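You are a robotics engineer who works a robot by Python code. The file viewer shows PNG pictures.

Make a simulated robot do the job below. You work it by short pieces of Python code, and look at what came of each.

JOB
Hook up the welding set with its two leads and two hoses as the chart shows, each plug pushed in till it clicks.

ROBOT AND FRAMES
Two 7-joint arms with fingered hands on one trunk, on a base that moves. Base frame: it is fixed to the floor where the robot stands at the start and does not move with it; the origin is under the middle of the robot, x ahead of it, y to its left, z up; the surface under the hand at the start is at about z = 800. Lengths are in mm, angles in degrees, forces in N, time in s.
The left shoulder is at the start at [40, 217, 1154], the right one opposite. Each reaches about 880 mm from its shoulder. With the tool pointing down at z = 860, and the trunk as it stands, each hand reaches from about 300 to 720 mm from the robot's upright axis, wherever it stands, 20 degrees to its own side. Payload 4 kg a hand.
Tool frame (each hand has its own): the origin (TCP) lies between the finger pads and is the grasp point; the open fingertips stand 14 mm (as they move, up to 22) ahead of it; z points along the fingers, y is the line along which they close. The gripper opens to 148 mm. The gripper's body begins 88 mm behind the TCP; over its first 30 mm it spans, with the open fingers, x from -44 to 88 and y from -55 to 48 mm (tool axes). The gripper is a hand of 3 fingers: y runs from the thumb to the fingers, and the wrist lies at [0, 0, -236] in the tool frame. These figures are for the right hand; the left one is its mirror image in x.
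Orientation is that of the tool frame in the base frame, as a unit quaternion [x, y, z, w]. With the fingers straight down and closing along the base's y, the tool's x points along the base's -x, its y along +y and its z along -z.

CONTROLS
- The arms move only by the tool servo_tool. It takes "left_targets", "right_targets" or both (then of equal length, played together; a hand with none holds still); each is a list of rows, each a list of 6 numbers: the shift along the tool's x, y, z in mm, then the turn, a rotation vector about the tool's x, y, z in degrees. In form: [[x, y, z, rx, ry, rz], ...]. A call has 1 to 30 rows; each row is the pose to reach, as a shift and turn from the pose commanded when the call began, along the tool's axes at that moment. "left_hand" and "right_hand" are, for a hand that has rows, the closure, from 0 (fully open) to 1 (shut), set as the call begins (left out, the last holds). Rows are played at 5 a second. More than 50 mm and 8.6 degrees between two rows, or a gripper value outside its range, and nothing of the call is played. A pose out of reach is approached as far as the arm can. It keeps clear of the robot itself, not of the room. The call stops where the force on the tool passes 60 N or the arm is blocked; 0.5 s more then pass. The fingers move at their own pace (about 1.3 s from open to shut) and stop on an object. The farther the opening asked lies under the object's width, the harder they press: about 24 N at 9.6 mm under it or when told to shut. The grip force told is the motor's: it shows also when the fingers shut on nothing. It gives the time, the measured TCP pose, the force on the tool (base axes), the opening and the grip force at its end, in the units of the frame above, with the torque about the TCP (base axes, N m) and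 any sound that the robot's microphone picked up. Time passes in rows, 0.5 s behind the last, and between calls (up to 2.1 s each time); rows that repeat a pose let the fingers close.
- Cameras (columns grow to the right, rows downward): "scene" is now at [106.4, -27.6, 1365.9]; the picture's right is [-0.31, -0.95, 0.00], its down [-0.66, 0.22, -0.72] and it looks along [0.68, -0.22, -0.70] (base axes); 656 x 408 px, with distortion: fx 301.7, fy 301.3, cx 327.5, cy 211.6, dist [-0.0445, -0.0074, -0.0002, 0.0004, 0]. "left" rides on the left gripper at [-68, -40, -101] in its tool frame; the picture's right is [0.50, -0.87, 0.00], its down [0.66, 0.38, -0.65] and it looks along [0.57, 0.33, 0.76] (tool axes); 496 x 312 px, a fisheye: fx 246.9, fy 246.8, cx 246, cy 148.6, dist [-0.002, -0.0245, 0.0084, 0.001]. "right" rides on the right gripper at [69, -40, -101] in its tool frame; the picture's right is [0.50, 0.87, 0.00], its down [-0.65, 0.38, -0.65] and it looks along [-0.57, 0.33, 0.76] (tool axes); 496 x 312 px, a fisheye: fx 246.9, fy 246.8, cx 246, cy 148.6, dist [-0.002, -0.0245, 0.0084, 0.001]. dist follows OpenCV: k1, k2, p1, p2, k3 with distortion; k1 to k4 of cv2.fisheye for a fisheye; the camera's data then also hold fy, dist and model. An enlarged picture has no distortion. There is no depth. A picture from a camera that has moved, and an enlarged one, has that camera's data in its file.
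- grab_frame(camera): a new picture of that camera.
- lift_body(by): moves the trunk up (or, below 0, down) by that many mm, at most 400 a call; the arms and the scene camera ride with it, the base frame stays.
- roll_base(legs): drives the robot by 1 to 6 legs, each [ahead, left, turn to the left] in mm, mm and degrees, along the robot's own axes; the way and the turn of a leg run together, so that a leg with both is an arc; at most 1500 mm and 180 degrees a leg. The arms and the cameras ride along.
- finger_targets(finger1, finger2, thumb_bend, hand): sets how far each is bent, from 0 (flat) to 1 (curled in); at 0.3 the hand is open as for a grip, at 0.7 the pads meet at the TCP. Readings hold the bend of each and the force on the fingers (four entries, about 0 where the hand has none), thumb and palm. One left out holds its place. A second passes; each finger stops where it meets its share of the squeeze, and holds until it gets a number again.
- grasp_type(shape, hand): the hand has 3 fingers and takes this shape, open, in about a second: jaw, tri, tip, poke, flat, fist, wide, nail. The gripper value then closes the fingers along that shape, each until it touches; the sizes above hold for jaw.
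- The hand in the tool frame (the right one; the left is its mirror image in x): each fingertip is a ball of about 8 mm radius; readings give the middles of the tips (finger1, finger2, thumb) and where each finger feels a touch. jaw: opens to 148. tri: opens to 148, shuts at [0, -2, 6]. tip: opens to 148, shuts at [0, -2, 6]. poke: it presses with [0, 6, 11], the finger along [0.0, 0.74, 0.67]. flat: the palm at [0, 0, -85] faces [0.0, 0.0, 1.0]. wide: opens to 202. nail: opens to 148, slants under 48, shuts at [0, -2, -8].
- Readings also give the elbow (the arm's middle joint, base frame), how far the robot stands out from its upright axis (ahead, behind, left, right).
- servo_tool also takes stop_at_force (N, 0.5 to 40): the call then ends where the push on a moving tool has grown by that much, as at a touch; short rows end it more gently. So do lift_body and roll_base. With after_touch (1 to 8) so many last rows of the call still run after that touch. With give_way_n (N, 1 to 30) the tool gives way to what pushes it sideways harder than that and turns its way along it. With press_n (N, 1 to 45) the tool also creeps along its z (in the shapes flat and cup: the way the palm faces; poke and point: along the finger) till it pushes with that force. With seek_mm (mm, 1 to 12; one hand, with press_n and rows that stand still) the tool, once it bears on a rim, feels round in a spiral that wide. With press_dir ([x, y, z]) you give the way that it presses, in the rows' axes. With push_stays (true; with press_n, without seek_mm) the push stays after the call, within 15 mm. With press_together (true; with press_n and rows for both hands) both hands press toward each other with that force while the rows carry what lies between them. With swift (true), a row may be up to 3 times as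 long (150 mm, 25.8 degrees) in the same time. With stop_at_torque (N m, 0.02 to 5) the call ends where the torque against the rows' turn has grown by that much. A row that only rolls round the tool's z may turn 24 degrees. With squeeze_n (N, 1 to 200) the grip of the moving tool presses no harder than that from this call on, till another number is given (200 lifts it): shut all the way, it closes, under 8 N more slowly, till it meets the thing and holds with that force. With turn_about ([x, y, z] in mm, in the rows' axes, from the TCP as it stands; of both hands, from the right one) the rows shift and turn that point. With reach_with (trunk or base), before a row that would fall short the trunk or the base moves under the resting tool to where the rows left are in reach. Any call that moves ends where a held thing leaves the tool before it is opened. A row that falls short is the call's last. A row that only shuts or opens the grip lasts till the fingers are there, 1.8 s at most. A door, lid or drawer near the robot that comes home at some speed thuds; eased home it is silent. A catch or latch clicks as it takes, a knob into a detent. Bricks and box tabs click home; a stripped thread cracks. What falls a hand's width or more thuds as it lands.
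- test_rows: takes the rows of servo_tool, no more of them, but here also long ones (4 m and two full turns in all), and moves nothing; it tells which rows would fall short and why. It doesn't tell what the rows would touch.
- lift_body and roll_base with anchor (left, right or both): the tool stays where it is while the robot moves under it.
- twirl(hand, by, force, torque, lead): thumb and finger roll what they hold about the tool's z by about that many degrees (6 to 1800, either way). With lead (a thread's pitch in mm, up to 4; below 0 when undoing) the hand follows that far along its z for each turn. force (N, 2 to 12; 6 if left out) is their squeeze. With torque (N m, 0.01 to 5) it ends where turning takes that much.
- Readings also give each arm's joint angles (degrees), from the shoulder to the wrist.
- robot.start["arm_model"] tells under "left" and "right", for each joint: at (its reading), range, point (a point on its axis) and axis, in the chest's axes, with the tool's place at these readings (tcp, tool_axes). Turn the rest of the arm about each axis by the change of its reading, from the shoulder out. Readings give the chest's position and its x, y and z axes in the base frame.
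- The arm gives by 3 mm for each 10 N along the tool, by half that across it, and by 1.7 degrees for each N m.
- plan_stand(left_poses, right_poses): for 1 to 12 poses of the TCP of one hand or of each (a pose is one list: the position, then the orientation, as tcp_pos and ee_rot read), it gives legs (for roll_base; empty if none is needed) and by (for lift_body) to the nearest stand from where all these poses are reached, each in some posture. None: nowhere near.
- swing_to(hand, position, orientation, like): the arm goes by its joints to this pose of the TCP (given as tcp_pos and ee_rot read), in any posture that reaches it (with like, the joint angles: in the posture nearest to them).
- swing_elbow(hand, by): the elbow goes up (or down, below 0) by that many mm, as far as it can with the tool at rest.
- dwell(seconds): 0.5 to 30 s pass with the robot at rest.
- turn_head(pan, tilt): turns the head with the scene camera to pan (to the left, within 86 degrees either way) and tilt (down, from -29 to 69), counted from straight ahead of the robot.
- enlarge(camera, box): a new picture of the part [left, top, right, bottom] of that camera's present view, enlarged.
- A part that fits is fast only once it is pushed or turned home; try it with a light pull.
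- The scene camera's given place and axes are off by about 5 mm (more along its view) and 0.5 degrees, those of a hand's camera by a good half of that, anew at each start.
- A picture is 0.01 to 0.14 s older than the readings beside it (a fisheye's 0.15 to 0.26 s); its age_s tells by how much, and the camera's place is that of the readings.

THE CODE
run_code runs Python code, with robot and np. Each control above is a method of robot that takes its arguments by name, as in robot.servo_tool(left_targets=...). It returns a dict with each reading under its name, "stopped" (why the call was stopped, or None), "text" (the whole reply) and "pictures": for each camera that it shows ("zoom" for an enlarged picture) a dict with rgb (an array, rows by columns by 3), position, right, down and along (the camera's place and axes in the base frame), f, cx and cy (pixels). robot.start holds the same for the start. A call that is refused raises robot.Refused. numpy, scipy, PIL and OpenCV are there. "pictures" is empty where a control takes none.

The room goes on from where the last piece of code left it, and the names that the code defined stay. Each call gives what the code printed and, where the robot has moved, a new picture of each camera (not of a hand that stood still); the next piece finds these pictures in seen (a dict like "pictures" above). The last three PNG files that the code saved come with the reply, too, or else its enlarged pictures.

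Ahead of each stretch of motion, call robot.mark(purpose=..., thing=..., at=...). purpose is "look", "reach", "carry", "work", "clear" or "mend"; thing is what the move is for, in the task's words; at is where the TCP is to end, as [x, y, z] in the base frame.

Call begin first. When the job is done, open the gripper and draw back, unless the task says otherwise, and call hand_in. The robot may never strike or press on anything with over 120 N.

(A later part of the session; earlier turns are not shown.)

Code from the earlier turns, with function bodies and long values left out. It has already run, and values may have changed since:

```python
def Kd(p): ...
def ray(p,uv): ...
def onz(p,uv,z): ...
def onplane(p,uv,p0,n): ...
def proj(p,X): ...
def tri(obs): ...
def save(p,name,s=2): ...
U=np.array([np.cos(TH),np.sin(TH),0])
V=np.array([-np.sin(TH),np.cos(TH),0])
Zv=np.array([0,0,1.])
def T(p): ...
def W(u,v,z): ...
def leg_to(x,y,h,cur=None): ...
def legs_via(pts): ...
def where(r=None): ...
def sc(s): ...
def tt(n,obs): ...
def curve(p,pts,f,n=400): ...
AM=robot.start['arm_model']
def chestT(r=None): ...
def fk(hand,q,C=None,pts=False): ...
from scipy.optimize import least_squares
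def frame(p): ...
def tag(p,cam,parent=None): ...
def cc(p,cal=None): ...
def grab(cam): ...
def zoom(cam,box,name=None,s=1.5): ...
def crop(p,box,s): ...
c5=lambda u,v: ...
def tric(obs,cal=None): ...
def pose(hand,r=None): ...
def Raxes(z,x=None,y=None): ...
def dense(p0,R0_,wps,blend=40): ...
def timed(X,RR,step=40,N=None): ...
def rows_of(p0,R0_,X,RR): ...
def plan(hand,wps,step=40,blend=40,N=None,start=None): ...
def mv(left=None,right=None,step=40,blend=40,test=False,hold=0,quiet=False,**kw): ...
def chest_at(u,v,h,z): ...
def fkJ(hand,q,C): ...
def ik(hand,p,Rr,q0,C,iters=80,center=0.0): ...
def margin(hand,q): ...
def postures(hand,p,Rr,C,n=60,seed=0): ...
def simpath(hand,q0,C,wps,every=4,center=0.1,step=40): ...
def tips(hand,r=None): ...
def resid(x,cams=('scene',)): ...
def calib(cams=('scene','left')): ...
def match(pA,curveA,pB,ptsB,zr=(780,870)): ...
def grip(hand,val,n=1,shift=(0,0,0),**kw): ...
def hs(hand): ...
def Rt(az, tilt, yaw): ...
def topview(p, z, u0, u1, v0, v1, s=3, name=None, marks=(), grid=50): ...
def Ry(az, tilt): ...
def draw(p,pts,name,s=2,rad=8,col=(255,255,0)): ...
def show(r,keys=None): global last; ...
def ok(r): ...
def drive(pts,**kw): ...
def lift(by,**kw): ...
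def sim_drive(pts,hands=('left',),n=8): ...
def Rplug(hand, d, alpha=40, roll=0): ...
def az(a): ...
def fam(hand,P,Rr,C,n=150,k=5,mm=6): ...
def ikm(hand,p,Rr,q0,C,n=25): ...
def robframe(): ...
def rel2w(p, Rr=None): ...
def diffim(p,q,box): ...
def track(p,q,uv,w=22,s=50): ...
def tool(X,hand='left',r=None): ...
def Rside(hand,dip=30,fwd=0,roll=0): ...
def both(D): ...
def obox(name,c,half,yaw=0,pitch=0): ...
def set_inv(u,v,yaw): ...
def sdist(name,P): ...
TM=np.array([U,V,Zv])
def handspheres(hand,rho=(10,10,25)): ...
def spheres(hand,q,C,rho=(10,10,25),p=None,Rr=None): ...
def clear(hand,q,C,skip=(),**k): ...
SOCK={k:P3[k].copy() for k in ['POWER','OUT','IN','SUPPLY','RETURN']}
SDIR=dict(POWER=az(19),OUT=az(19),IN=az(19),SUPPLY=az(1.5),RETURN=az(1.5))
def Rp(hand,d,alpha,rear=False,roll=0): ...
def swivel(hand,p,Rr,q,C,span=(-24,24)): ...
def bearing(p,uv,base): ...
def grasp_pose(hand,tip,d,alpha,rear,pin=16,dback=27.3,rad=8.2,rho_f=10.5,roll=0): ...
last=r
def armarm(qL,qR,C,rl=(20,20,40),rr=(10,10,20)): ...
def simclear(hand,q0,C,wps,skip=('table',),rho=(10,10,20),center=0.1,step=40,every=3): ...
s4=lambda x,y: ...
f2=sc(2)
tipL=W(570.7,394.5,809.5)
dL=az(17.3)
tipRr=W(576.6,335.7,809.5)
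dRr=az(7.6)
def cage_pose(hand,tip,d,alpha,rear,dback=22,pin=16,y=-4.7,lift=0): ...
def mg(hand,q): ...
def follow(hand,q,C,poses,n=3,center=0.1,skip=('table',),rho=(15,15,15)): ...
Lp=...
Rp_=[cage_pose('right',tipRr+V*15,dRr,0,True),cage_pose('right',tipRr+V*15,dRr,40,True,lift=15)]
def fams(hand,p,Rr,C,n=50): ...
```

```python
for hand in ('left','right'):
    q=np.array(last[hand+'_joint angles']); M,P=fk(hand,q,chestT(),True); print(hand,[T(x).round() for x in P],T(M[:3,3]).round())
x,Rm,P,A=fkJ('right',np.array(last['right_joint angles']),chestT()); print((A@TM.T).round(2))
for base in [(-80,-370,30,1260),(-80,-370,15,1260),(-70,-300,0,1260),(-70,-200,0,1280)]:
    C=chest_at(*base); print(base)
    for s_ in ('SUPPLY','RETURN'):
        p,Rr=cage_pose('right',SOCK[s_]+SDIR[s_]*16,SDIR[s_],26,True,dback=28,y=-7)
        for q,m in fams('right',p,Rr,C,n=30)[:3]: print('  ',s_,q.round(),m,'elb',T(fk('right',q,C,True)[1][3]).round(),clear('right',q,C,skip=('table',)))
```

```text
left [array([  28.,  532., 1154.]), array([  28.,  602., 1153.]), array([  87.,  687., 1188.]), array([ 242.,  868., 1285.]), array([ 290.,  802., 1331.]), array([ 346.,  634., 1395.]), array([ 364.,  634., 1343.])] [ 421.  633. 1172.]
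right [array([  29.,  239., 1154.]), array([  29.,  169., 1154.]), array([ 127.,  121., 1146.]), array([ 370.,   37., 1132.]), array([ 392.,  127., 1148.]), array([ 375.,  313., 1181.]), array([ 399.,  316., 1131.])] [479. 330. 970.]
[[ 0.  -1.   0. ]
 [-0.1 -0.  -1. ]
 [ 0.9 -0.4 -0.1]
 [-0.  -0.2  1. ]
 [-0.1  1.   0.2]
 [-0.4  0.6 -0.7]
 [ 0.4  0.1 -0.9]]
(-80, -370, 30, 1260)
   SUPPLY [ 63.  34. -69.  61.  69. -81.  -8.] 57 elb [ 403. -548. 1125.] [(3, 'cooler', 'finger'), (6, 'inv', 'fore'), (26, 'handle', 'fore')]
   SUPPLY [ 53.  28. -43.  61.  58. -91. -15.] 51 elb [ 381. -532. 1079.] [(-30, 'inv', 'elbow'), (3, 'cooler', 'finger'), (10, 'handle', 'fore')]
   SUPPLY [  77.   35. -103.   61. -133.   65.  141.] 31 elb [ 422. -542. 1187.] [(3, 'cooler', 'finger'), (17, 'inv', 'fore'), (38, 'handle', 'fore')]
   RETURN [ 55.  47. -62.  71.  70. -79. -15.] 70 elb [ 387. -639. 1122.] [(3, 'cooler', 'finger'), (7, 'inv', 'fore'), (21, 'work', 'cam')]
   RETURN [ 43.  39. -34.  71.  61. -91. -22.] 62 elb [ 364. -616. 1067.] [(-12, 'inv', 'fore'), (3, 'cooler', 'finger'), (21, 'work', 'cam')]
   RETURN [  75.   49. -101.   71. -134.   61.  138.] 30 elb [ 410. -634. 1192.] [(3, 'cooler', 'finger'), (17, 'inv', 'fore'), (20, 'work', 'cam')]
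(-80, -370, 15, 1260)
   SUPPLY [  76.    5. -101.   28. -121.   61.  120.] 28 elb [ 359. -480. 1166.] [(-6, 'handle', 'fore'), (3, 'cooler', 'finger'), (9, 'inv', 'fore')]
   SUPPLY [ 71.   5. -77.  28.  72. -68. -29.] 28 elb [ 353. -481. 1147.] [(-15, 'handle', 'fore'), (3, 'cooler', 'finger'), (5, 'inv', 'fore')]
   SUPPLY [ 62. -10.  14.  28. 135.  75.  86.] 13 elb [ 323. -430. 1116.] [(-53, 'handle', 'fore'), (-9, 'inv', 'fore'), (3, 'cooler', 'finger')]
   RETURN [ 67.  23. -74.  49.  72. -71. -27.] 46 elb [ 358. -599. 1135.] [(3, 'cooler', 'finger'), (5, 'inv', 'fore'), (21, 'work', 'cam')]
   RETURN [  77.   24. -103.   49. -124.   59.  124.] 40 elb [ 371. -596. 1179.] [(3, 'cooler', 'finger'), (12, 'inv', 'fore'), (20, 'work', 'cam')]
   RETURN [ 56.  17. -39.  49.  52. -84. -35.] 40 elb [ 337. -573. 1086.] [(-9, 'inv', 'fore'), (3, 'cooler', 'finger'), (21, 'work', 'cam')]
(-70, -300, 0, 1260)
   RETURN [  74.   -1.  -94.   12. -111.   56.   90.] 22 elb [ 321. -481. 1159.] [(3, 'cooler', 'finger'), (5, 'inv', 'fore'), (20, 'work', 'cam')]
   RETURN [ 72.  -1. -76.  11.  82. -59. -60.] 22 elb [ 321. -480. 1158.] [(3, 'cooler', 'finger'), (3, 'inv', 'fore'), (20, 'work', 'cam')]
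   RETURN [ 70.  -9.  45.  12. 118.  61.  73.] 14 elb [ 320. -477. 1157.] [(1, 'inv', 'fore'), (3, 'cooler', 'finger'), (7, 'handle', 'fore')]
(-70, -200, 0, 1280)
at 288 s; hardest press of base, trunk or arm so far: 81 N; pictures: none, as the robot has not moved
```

```python
C=chest_at(-85,350,0,1153)
Rwait=(W(335,150,1040),Rp('right',az(7),5,True))
p_,R_0=pose('right'); q=np.array(last['right_joint angles'])
q=simclear('right',q,C,[Rwait],every=2)
qRw=q
hov=cage_pose('left',tipL,dL,0,True,lift=110,y=-7.5)
for nm,(p,Rr) in (('hover',hov),('pick',cage_pose('left',tipL,dL,0,True)),('30',cage_pose('left',tipL,dL,30,True,lift=10)),('62',cage_pose('left',tipL,dL,62,True,lift=40))):
    qq,e=ikm('left',p,Rr,[78,6,-82,54,100,-103,-1] if nm=='hover' else qq,C); print(nm,qq.round(),e,T(fk('left',qq,C,True)[1][3]).round(),clear('left',qq,C,rho=(19,19,19)),armarm(qq,qRw,C))
    if nm=='hover': qhov=qq
```

```text
0 tcp [399. 279. 979.] err 0 q [  87.   28.  -79.  122. -151.  119.  134.] mg 13 elb [ 292.  -11. 1145.] [(43, 'chart', 'finger'), (65, 'chartbase', 'finger')]
2 tcp [ 369.  218. 1008.] err 0 q [  92.   37.  -76.  123. -137.  122.  127.] mg 21 elb [ 265.  -61. 1174.] [(45, 'chart', 'finger'), (63, 'chartbase', 'finger')]
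4 tcp [ 341.  162. 1034.] err 0 q [  97.   44.  -76.  121. -127.  126.  116.] mg 23 elb [ 235. -100. 1196.] [(83, 'chart', 'finger'), (99, 'chartbase', 'finger')]
5 tcp [ 335.  150. 1040.] err 0 q [  98.   46.  -76.  121. -125.  128.  114.] mg 23 elb [ 227. -107. 1201.] [(94, 'chart', 'finger'), (109, 'chartbase', 'finger')]
worst (37, 'chart', 'finger', 1)
hover [  88.    3.  -83.   49.  122. -115.   12.] 26 [ 322.  555. 1144.] [(98, 'chart', 'fore'), (103, 'chartbase', 'finger'), (109, 'table', 'finger')] (209, 'finger', 'finger')
pick [  76.    1.  -80.   45.  107. -105.    3.] 24 [ 313.  546. 1074.] [(-1, 'table', 'finger'), (96, 'chartbase', 'body'), (126, 'chart', 'fore')] (214, 'fore', 'finger')
30 [  73.    9.  -88.   81.   77. -106.   34.] 32 [ 306.  597. 1050.] [(1, 'table', 'finger'), (96, 'chart', 'fore'), (96, 'chartbase', 'body')] (131, 'fore', 'finger')
62 [  56.    8.  -81.   93.   38. -124.   43.] 31 [265. 586. 957.] [(21, 'table', 'cam'), (99, 'chartbase', 'body'), (101, 'chart', 'fore')] (125, 'fore', 'finger')
at 288 s; hardest press of base, trunk or arm so far: 81 N; pictures: none, as the robot has not moved
```

```python
robot.mark(purpose='mend',thing='blue hose',at=list(hov[0]))
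drive([(-85,350,0)]); print(where())
mv(right=[(W(370,250,1020),Rp('right',az(6),15,True)),Rwait],quiet=True)
pm=W(470,550,1070); Rm_=Rp('left',az(15),0,True)
qm,e=ikm('left',pm,Rm_,qhov,chestT()); print(qm,e)
try:
    r=robot.swing_to(hand='left',position=[float(x) for x in pm],orientation=[float(x) for x in Rm_.as_quat()],like=[float(x) for x in qm]); show(r); print(r['text'])
except robot.Refused as ex: print('refused',ex)
```

```text
t 290.3 stopped: None | base [-82. 350.] 0.0 | L [ 355.7  600.5 1169.2] F [ 0.   0.2 -0.2] | R [411.3 296.7 966.7] F [ 0.   0.2 -0.1]
(array([-82.1, 350. ]), 0.0)
right at [ 332.6  151.  1038.8] err [-2.4  1.  -1.2] deg 0.5 elbow [ 226.9 -108.4 1198.6] q [97.5, 46.4, -74.5, 122.4, -125.5, 128.7, 114.4]
[ 109.    31.3  -94.7   79.   146.7 -121.5   14.8] 17
t 301.5 stopped: None | base [-82. 350.] 0.0 | L [ 470.2  549.9 1069.9] F [ 0.3 -0.2  0.2] | R [ 332.9  150.8 1038. ] F [ 0.3 -0.6  0.3]
time_s: 301.5
left_tcp_pos: [613.8, 383.1, 1069.9]
left_ee_rot: [1.0, -0.021, 0.0, 0.001]
left_contact_force: [0.2, -0.3, 0.2]
left_torque: [-0.01, -0.02, 0.0]
left_grip_width: 59.3
left_grip_force: 0.0
left_shape: jaw
left_bend: [0.54, 0.54, 0.54]
left_finger forces: [0.0, 0.0, 0.0, 0.0, 0.0, 0.0]
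left_fingertips: [[-32.7, 19.1, 5.8], [31.8, 19.0, 6.5], [0.7, -37.9, 6.2]]
left_joint angles: [110.6, 32.2, -96.5, 80.8, 147.2, -120.0, 14.4]
left_elbow: [472.0, 626.3, 1268.4]
right_tcp_pos: [362.8, 43.7, 1038.0]
right_ee_rot: [0.091, 0.995, -0.002, 0.046]
right_contact_force: [0.1, -0.7, 0.3]
right_torque: [-0.03, -0.04, 0.03]
right_grip_width: 0.2
right_grip_force: 0.1
right_shape: fingers
right_bend: [0.7, 0.71, 0.68]
right_finger forces: [0.0, 0.1, 0.0, 0.1, 0.0, 0.0]
right_fingertips: [[7.8, 4.5, 5.3], [-5.8, 3.0, 4.3], [0.0, -8.0, 5.3]]
right_joint angles: [97.5, 46.4, -74.5, 122.6, -125.5, 128.8, 114.6]
right_elbow: [183.8, -171.6, 1198.6]
trunk travel left (down, up): [-325.0, 180.0]
robot x, y, heading: [27.0, 358.5, -17.5]
stands out: [627.0, 276.0, 457.0, 532.0]
chest position: [29.9, 359.2, 1153.5]
chest axes: [[0.9543, -0.2987, -0.0047], [0.2987, 0.9544, 0.0003], [0.0044, -0.0017, 1.0]]
head pan, tilt: [-21.9, 42.0]
hardest press of base, trunk or arm so far: 81 N
stops so far: 1
at 301 s; hardest press of base, trunk or arm so far: 81 N; pictures: scene, right, left
```

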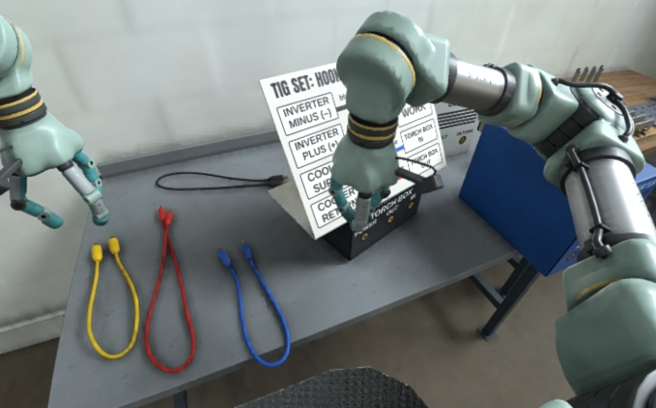

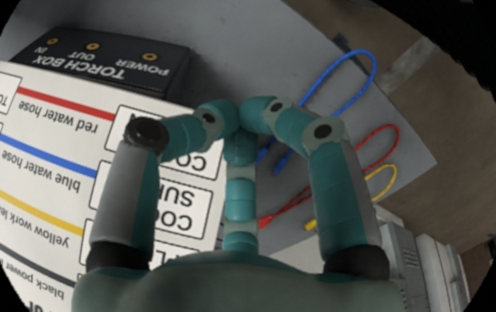

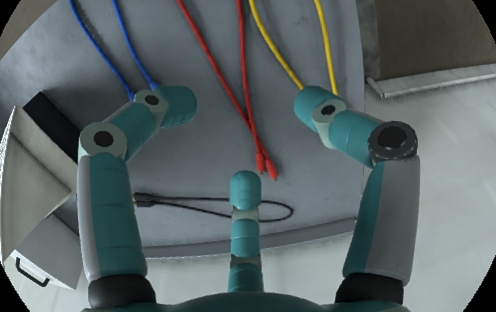

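```python
gp,gR=cage_pose('left',tipL,dL,0,True,y=-7.0)
robot.mark(purpose='reach',thing='blue hose, left plug',at=list(gp))
mv(left=[(gp+Zv*110,gR),(gp+Zv*32,gR)],left_hand=0.70,quiet=True); hs('left')
Lz=zoom('left',[170,30,330,160],'l1.png',s=2)
c=cc(Lz); pts=np.array([tipL,tipL-dL*16,tipL-dL*50,tipL-dL*65])
draw(Lz,pts,'l1.png',s=2,rad=6)
```

```text
left at [536.1 376.6 848. ] err [-0.4  0.1  0.5] deg 0.2 elbow [ 321.3  560.2 1121.2] q [85.0, 3.3, -94.4, 50.1, 119.7, -99.7, 4.7]
   left w 44.5 F 0.0 bend [0.58, 0.58, 0.58] ff [0.0, 0.0, 0.1, 0.0, 0.0, 0.1] tips [[-24.3, 14.6, 6.3], [26.3, 15.0, 6.3], [-0.1, -29.7, 5.4]] force [0.1 1.2 0.5] tq [0.01, 0.01, 0.0]
at 304 s; hardest press of base, trunk or arm so far: 81 N; pictures: scene, left, l1.png
```

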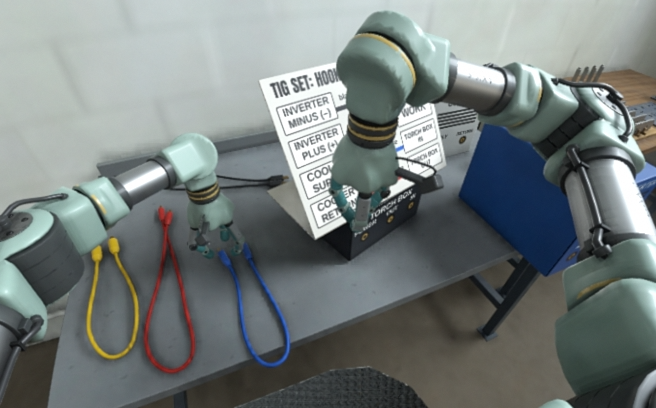

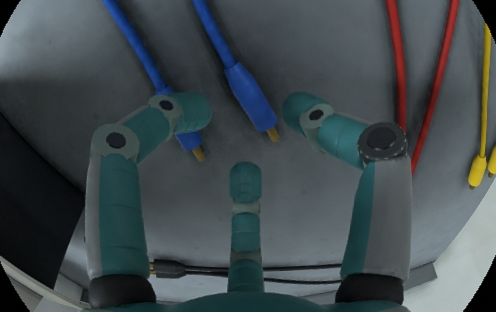

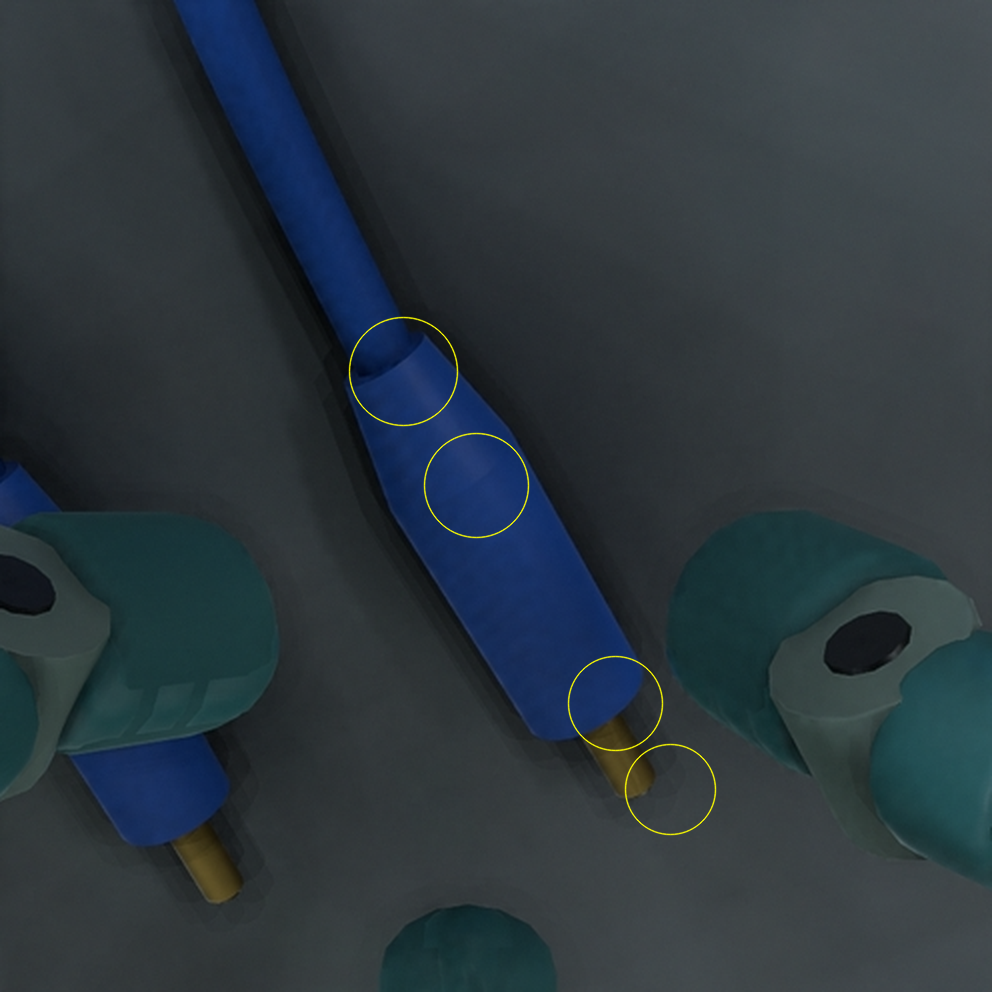

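```python
c=cc(Lz); A_=onz(c,f2(636,783),809.5); B_=onz(c,f2(385,358),809.5); print(T(A_),T(B_),np.linalg.norm(A_-B_),T(onz(c,f2(586,696),809.5)),T(onz(c,f2(452,475),809.5)))
dL=(A_-B_)/np.linalg.norm(A_-B_); tipL=A_; print(np.degrees(np.arctan2(dL@V,dL@U)))
gp,gR=cage_pose('left',tipL,dL,0,True,y=-5.5,dback=22)
print(T(gp))
r=mv(left=[(gp+Zv*8,gR)],quiet=True,step=25)
r=mv(left=[(gp-Zv*4,gR)],quiet=True,step=3,stop_at_force=2.0); hs('left'); print(r['stopped'],[T(x) for x in tips('left')],last.get('left_touch'))
```

```text
[568.6 390.3 809.5] [506.9 373.7 809.5] 63.905589478634674 [553.6 386.4 809.5] [521.2 377.4 809.5]
15.039881386208979
[533.4 375.1 815.5]
left at [533.4 375.6 825.1] err [-0.   0.4  1.6] deg 0.3 elbow [ 317.7  556.5 1103.7] q [82.5, 2.6, -94.2, 48.9, 117.2, -98.0, 1.5]
left at [532.7 375.  815.7] err [-0.7 -0.1  4.2] deg 0.3 elbow [ 316.1  553.8 1097.2] q [81.6, 2.4, -94.1, 48.3, 116.2, -97.3, 0.9]
   left w 44.8 F 0.0 bend [0.58, 0.58, 0.58] ff [0.1, 0.4, 0.0, 0.0, 0.0, 0.0] tips [[-26.0, 14.6, 6.4], [26.3, 15.0, 6.3], [-0.1, -29.7, 5.4]] force [0.3 0.5 0.9] tq [0.0, 0.0, -0.03]
stopped in row 5 (left hand): the force on the tool changed by as much as was asked; the commanded pose now lies on the row's line, as far along as the tool got [array([511.3, 354.2, 809.4]), array([561.9, 367.3, 809.3]), array([524.9, 403.7, 810.4])] [None, [24.6, 14.8, 14.7], None]
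at 307 s; hardest press of base, trunk or arm so far: 81 N; pictures: scene, left
```

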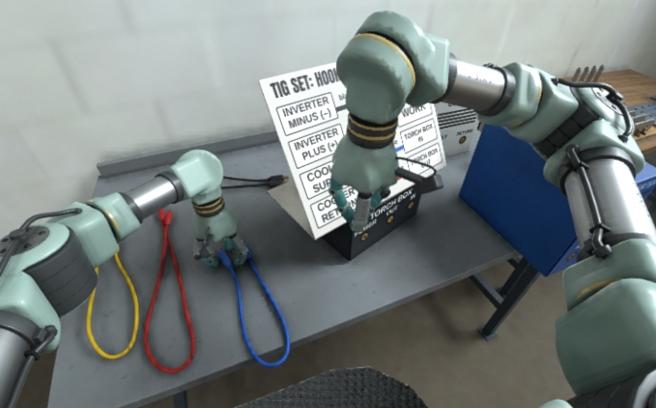

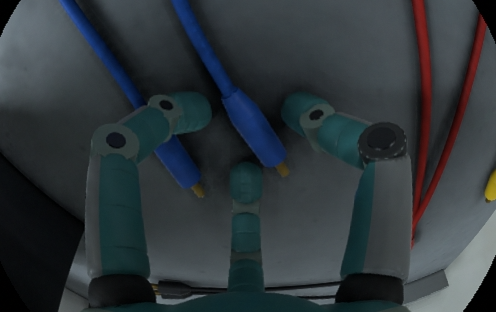

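```python
r=grip('left',1.0,n=1,shift=(0,0,0.2),squeeze_n=8); print(last.get('left_touch'))
Lz0=zoom('left',[180,70,320,210],'l1.png',s=2)
```

```text
t 308.1 stopped: None | base [-82. 350.] 0.0 | L [533.4 374.6 815.4] F [ 1.  -0.3  0.1] | R [ 332.8  149.5 1039.4] F [-0.6  0.6  0.4]
   left w 19.7 F 7.9 bend [0.68, 0.66, 0.65] ff [3.5, 4.2, 0.0, 0.0, 7.6, 0.1] tips [[-11.2, 9.1, 5.0], [11.8, 9.1, 5.1], [-0.2, -18.4, 5.6]] force [ 1.  -0.3  0.1] tq [0.0, -0.04, 0.0]
[[-9.5, 2.9, 4.6], [11.8, 3.5, 4.5], [0.5, -12.0, 6.1]]
at 308 s; hardest press of base, trunk or arm so far: 81 N; pictures: scene, left, l1.png
```

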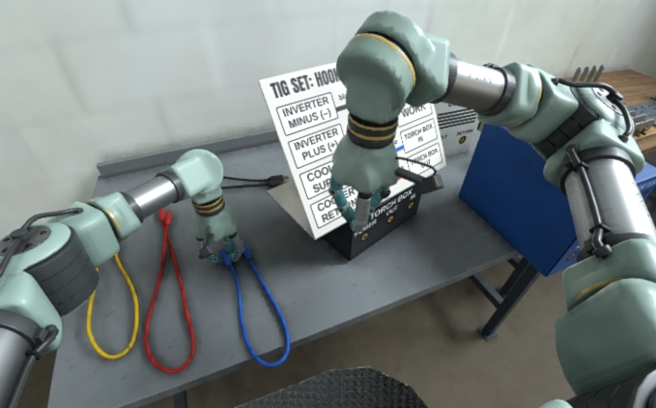

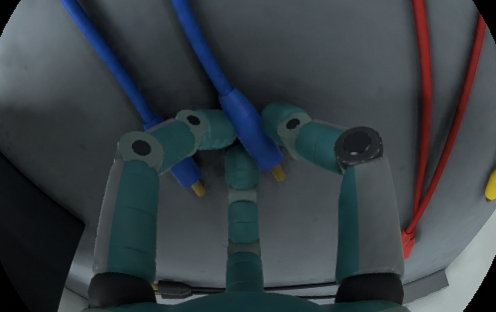

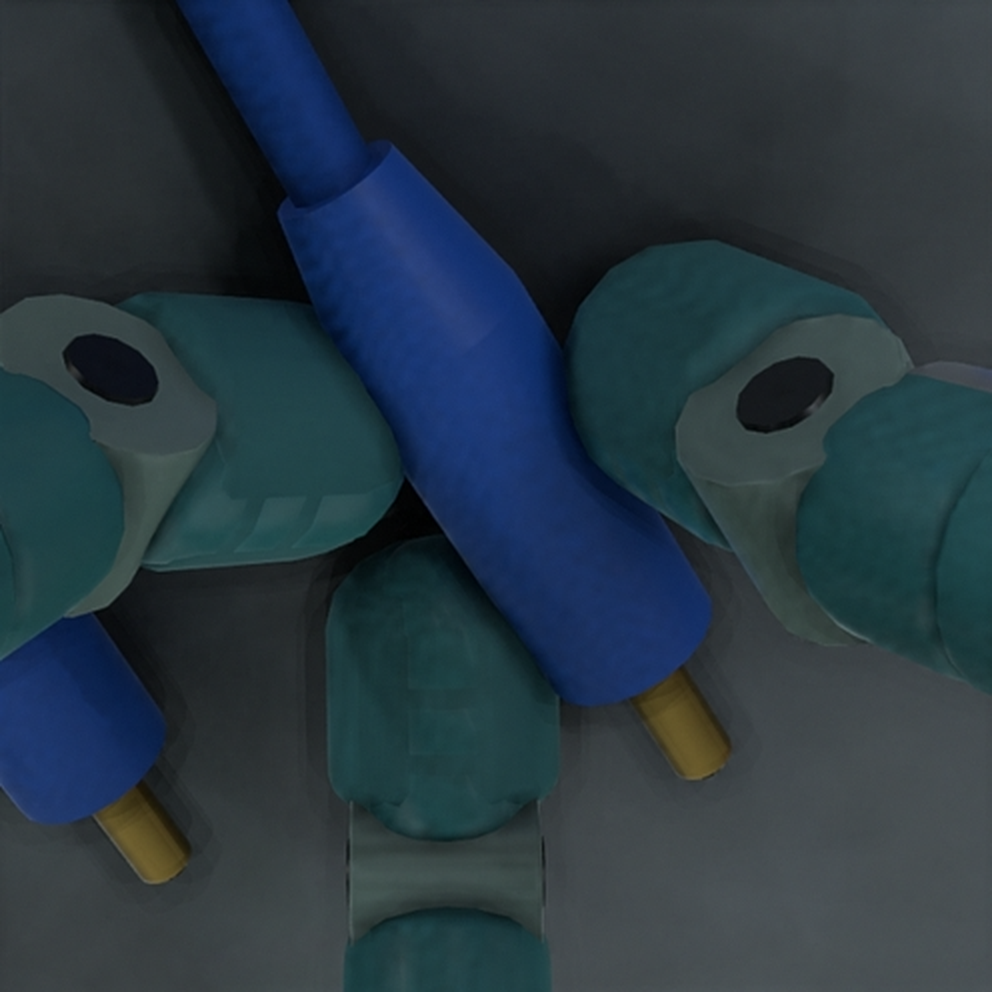

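```python
BZ=801.0
def lowest(hand,Rr,rho=(14,14,18)):
    return min((Rr.apply(s[:3])[2]-s[3],s[4]) for s in handspheres(hand,rho))
def lean_pose(hand,c,d,al,rear=True,gap=1.0,y=-4.5,rho=(14,14,18),roll=0):
    Rr=Rp(hand,d,al,rear,roll); p=c-Rr.apply([0,y,6]); lo=lowest(hand,Rr,rho); p[2]=max(p[2],BZ+gap-lo[0]); return p,Rr
def plug_in_hand(hand,Z,tip_px,tail_px,f=f2,c0=(0,-4.5,6),L=64.0):
    # rays to pin tip and tail; depths from the length and from passing near the grasp centre
    c=cc(Z); P,R=pose(hand); o=np.array(c['position']); rr=[]
    for px in (tip_px,tail_px):
        X=onplane(c,f(*px),o+np.array(c['along'])*100,np.array(c['along'])); rr.append((X-o)/np.linalg.norm(X-o))
    g=P+R.apply(c0)
    def res_(t):
        A,B=o+rr[0]*t[0],o+rr[1]*t[1]; d=(A-B)/np.linalg.norm(A-B); w=g-A
        return np.r_[np.linalg.norm(A-B)-L,w-d*(w@d)]
    best=[]
    for t0 in ((150,110),(130,130),(170,110)):
        s=least_squares(res_,t0); A,B=o+rr[0]*s.x[0],o+rr[1]*s.x[1]; d=(A-B)/np.linalg.norm(A-B); dt=R.inv().apply(d)
        best.append((round(s.cost,1),tool(A,hand).round(1).tolist(),'a_rel %.0f'%np.degrees(np.arcsin(dt[2])),'yaw %.0f'%np.degrees(np.arctan2(dt[1],abs(dt[0]))),'pitch %.0f'%np.degrees(np.arcsin(d[2])),'back %.1f'%((A-g)@d)))
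    for b in best: print(b)
plug_in_hand('left',Lz0,(705,762),(335,180))
P,R=pose('left'); cL=P+R.apply([0,-4.5,6])
wp=[lean_pose('left',cL,dL,a_) for a_ in (12,24,35)]
print([T(w[0]+w[1].apply([0,-4.5,6])) for w in wp])
robot.mark(purpose='carry',thing='blue hose',at=list(wp[-1][0]))
r=mv(left=wp,quiet=True,blend=2); hs('left'); print(last.get('left_touch'))
Lz1=zoom('left',[180,70,320,210],'l1.png',s=2)
Sz1=zoom('scene',[180,210,280,290],'s1.png',s=1.5)
```

```text
(np.float64(1.0), [40.2, -2.7, 1.6], 'a_rel -6', 'yaw 1', 'pitch 5', 'back 40.4')
(np.float64(1.0), [40.2, -2.7, 1.6], 'a_rel -6', 'yaw 1', 'pitch 5', 'back 40.4')
(np.float64(1.0), [40.2, -2.7, 1.6], 'a_rel -6', 'yaw 1', 'pitch 5', 'back 40.4')
[array([532.2, 379. , 813. ]), array([532.2, 379. , 815.4]), array([532.2, 379. , 817.5])]
left at [529.1 373.7 821.3] err [-1.  -0.1 -1.1] deg 0.4 elbow [ 317.8  590.9 1111.3] q [84.9, 8.1, -108.6, 86.9, 76.7, -92.1, 43.3]
   left w 19.3 F 8.4 bend [0.69, 0.68, 0.64] ff [4.9, 5.2, 0.0, 0.1, 9.9, 0.1] tips [[-9.4, 7.0, 3.8], [11.2, 7.2, 3.9], [0.3, -17.4, 6.4]] force [ 0.1 -0.1 -0.1] tq [0.0, 0.02, 0.0]
[[-10.1, 1.7, 3.8], [11.0, 2.5, 11.1], [0.0, -12.1, 6.6]]
at 312 s; hardest press of base, trunk or arm so far: 81 N; pictures: scene, left, l1.png, s1.png
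```

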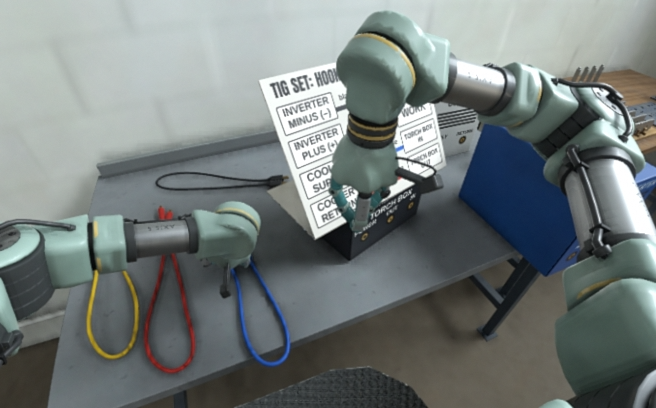

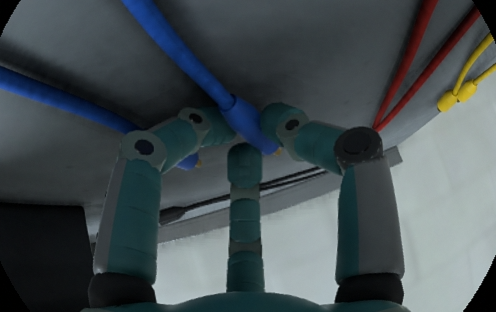

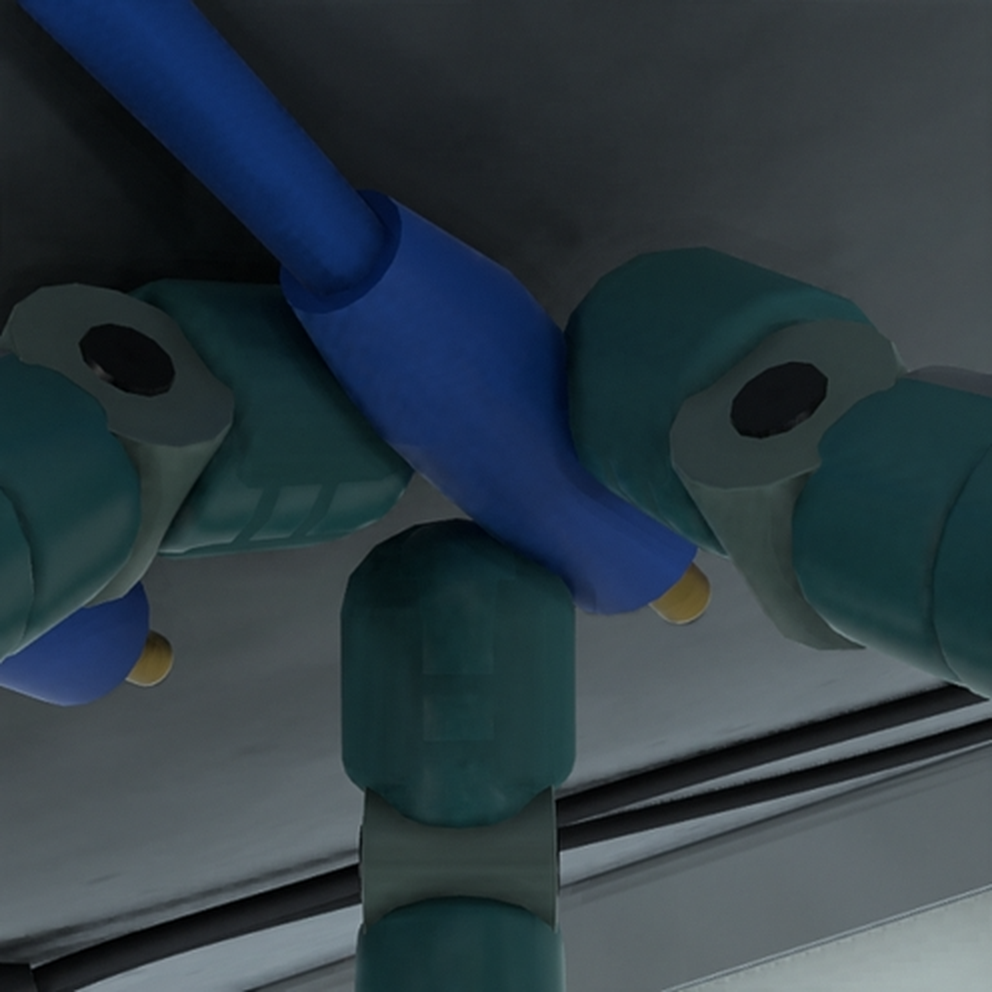

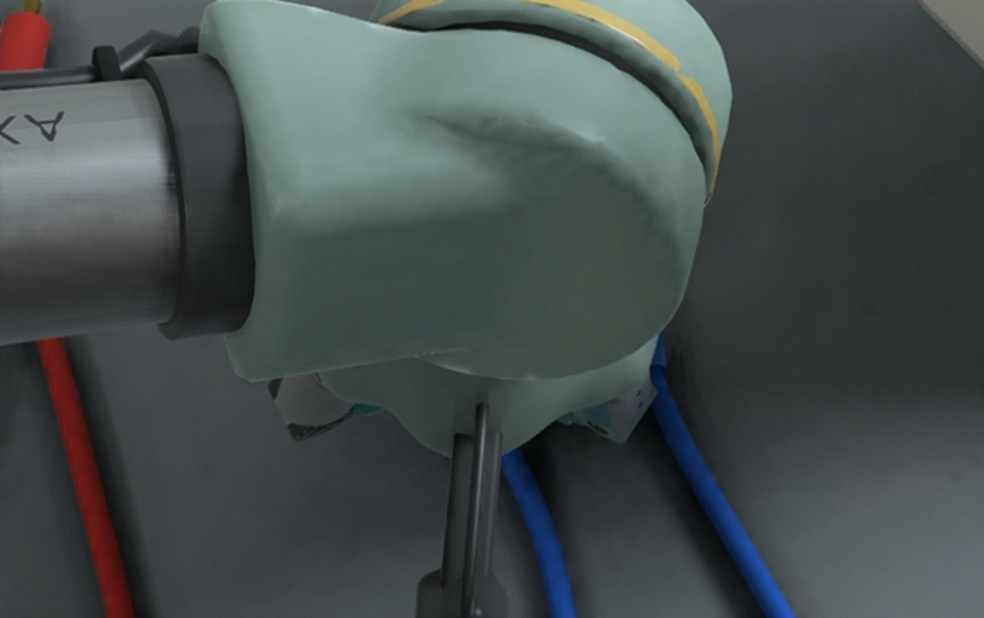

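```python
plug_in_hand('left',Lz1,(686,599),(341,250),c0=(0,-4.5,7))
P,R=pose('left')
r=mv(left=[(P+Zv*42+V*25,R)],quiet=True,step=25); hs('left'); print(last.get('left_touch'))
Lz2=zoom('left',[180,70,320,210],'l1.png',s=2)
r=robot.dwell(seconds=4); last=r; hs('left'); print(last.get('left_touch'),last.get('left_mean force'))
Lz3=zoom('left',[180,70,320,210],'l2.png',s=2)
```

```text
(np.float64(1.9), [37.9, -2.5, 20.0], 'a_rel 20', 'yaw 0', 'pitch 15', 'back 40.0')
(np.float64(1.9), [37.9, -2.5, 20.0], 'a_rel 20', 'yaw 0', 'pitch 15', 'back 40.0')
(np.float64(1.9), [37.9, -2.5, 20.0], 'a_rel 20', 'yaw 0', 'pitch 15', 'back 40.0')
left at [527.9 400.4 865.3] err [-1.2  1.7  2. ] deg 0.0 elbow [ 316.   618.1 1147.8] q [90.6, 12.6, -108.6, 93.3, 81.2, -93.5, 43.4]
   left w 18.7 F 8.3 bend [0.68, 0.68, 0.65] ff [4.9, 4.6, 0.0, 0.0, 9.3, 0.0] tips [[-11.0, 6.9, 6.2], [11.2, 7.2, 3.9], [0.3, -17.4, 6.4]] force [ 1.1  0.6 -0.1] tq [0.0, -0.06, 0.05]
[[-10.5, 1.4, 5.3], [11.2, 2.2, 11.7], [-0.3, -12.8, 6.5]]
   left w 17.8 F 8.3 bend [0.68, 0.68, 0.65] ff [5.3, 4.0, 0.0, 0.0, 9.0, 0.1] tips [[-11.0, 6.9, 6.2], [11.2, 7.2, 3.9], [0.3, -17.4, 6.4]] force [-0.8 -0.4 -0.4] tq [-0.03, 0.0, 0.02]
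[[-11.1, 2.0, 5.0], [11.3, 2.7, 12.5], [-0.2, -13.1, 6.9]] [-0.16, 0.01, -0.33]
at 317 s; hardest press of base, trunk or arm so far: 81 N; pictures: scene, left, l1.png, l2.png
```

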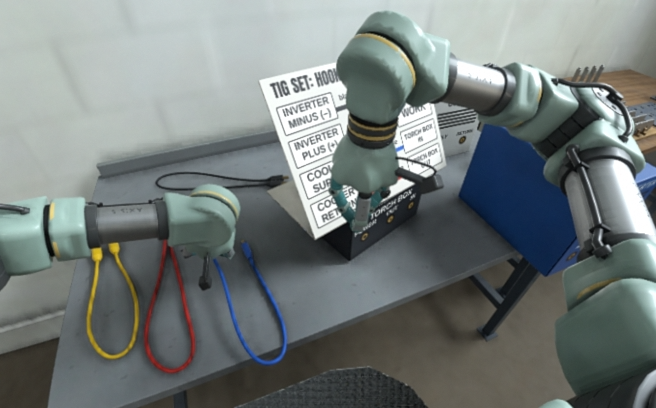

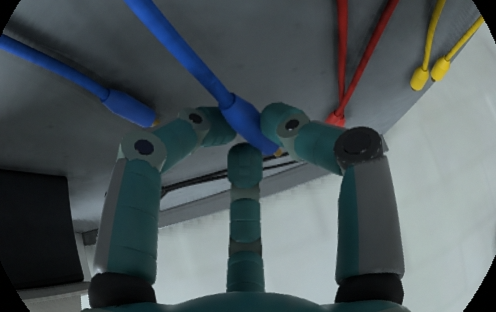

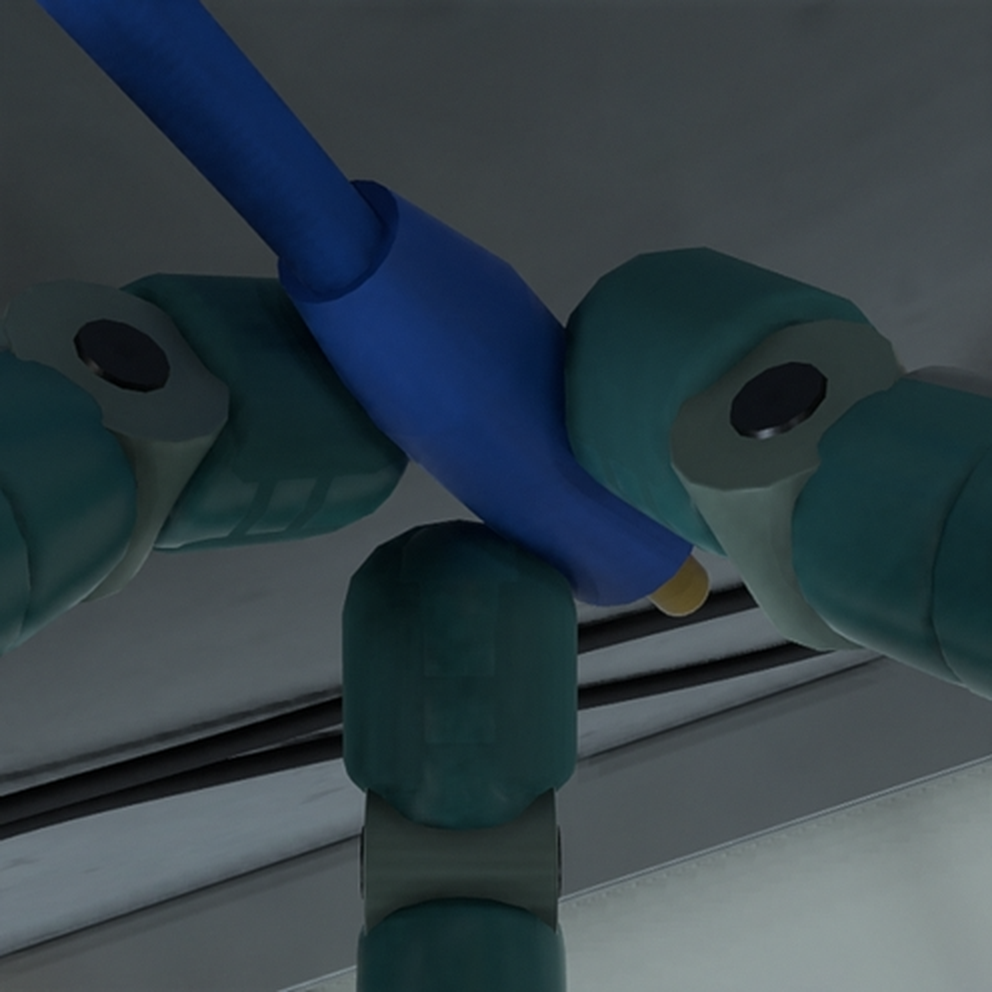

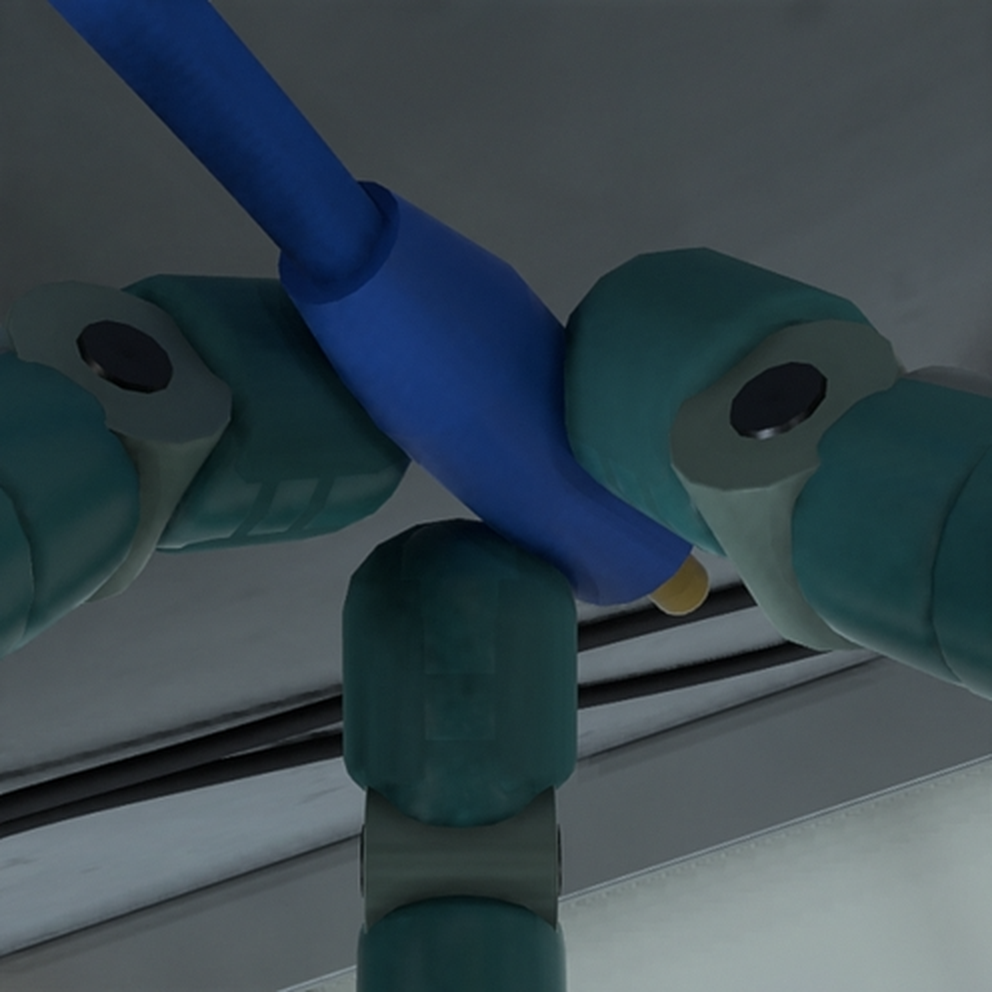

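```python
Rg=grab('right'); P,R=pose('left')
px=proj(cc(Rg),np.array([P,P+R.apply([0,0,-60])])); print(px, T(np.array(cc(Rg)['position'])))
x,y=px.mean(0); Rz_=zoom('right',[x-45,y-45,x+45,y+45],'r1.png',s=2)
save(Rg,'r0.png',2)
```

```text
[[290.3 190.1]
 [302.4 202.5]] [ 260.9  100.4 1138.4]
at 317 s; hardest press of base, trunk or arm so far: 81 N; pictures: r1.png, r0.png
```

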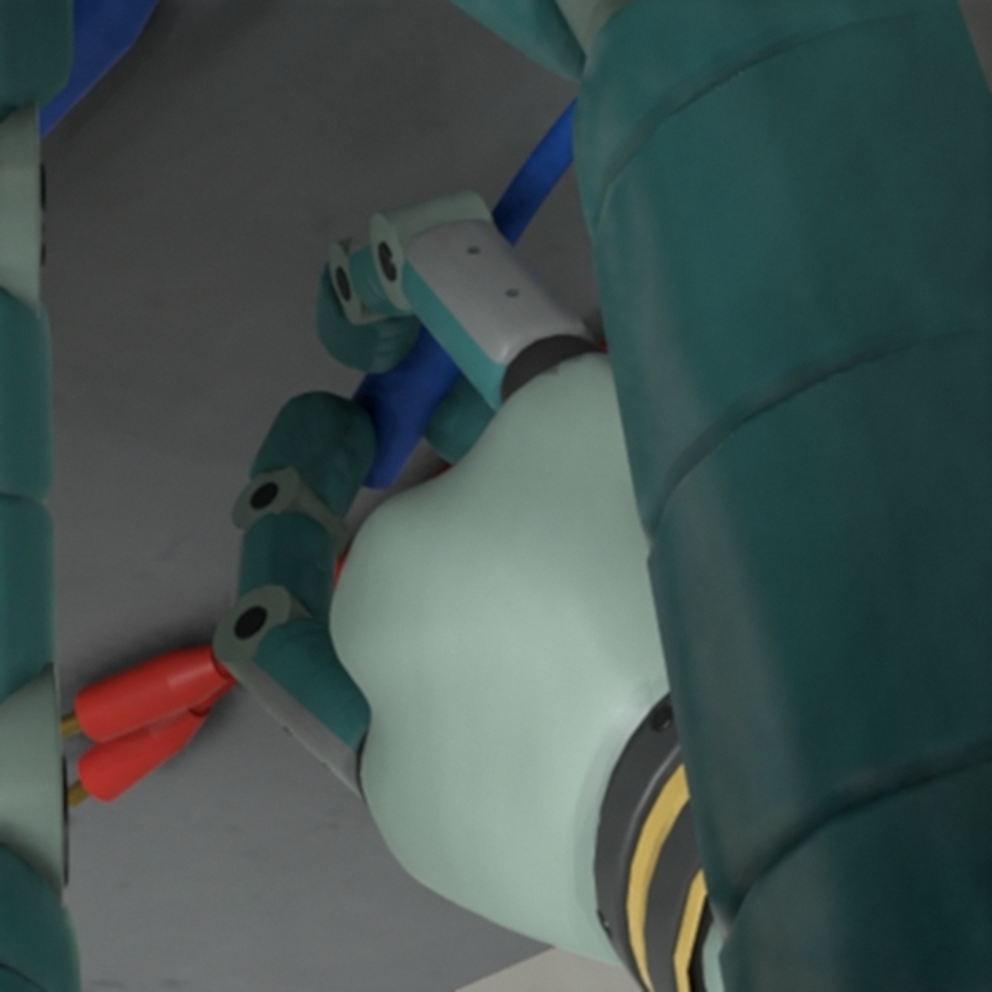

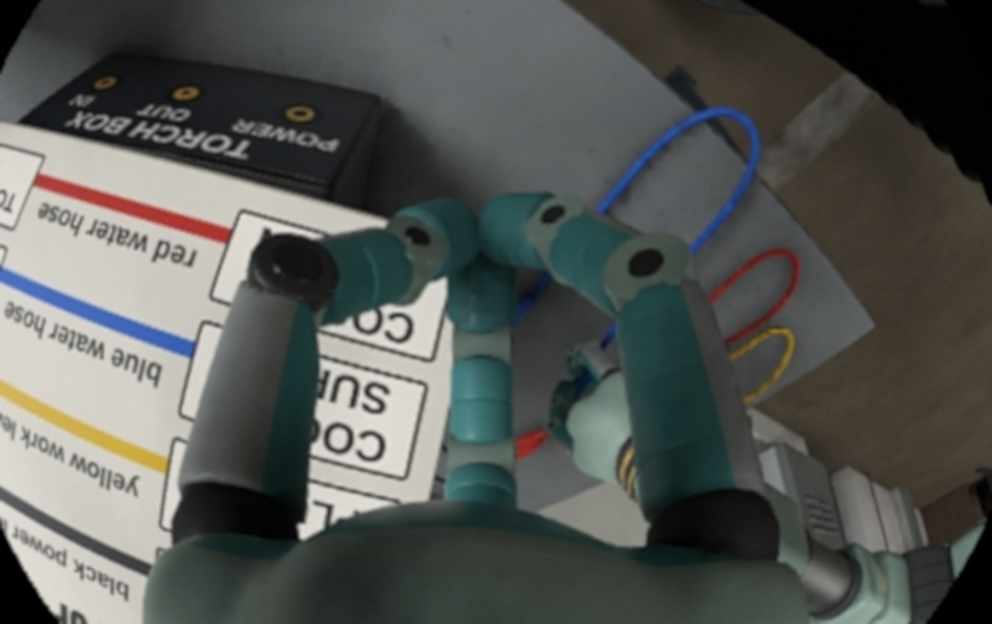

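```python
P,R=pose('left'); c=cc(Rz_)
rad_=R.apply([.866,.5,0]); nn_=R.apply([-.5,.866,0])
print('camera side',(np.array(c['position'])-P)@nn_)
for nm,px,off in (('DIP axle',(265,495),8.5),('PIP axle',(252,622),8.5),('PIP outer near',(216,640),8),('DIP outer near',(234,520),8),('base outer',(358,790),8),('palm edge',(331,610),0)):
    X=onplane(c,f2(*px),P+nn_*off,nn_); t=tool(X,'left'); print(nm,t,'rho %.1f'%(t@[.866,.5,0]),'lead',[round(t[0]*np.cos(np.radians(a_))+(t[2]-6)*np.sin(np.radians(a_)),1) for a_ in (15,20,25,30)])
S_=zoom('scene',[215,225,295,305],'s1.png',s=1.5)
Lb=zoom('left',[90,65,180,145],'l1.png',s=2)
```

```text
camera side 247.60351633246523
DIP axle [ 22.8  23.  -10.7] rho 31.2 lead [np.float64(17.7), np.float64(15.7), np.float64(13.6), np.float64(11.4)]
PIP axle [ 36.2  30.7 -39.7] rho 46.7 lead [np.float64(23.1), np.float64(18.4), np.float64(13.5), np.float64(8.5)]
PIP outer near [ 42.8  33.9 -35.4] rho 54.0 lead [np.float64(30.6), np.float64(26.0), np.float64(21.3), np.float64(16.4)]
DIP outer near [29.6 26.4 -9. ] rho 38.8 lead [np.float64(24.8), np.float64(22.7), np.float64(20.5), np.float64(18.2)]
base outer [ 37.2  30.7 -93.9] rho 47.5 lead [np.float64(10.1), np.float64(0.8), np.float64(-8.5), np.float64(-17.7)]
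palm edge [ 30.3  17.5 -40.4] rho 35.0 lead [np.float64(17.3), np.float64(12.6), np.float64(7.9), np.float64(3.1)]
at 317 s; hardest press of base, trunk or arm so far: 81 N; pictures: s1.png, l1.png
```

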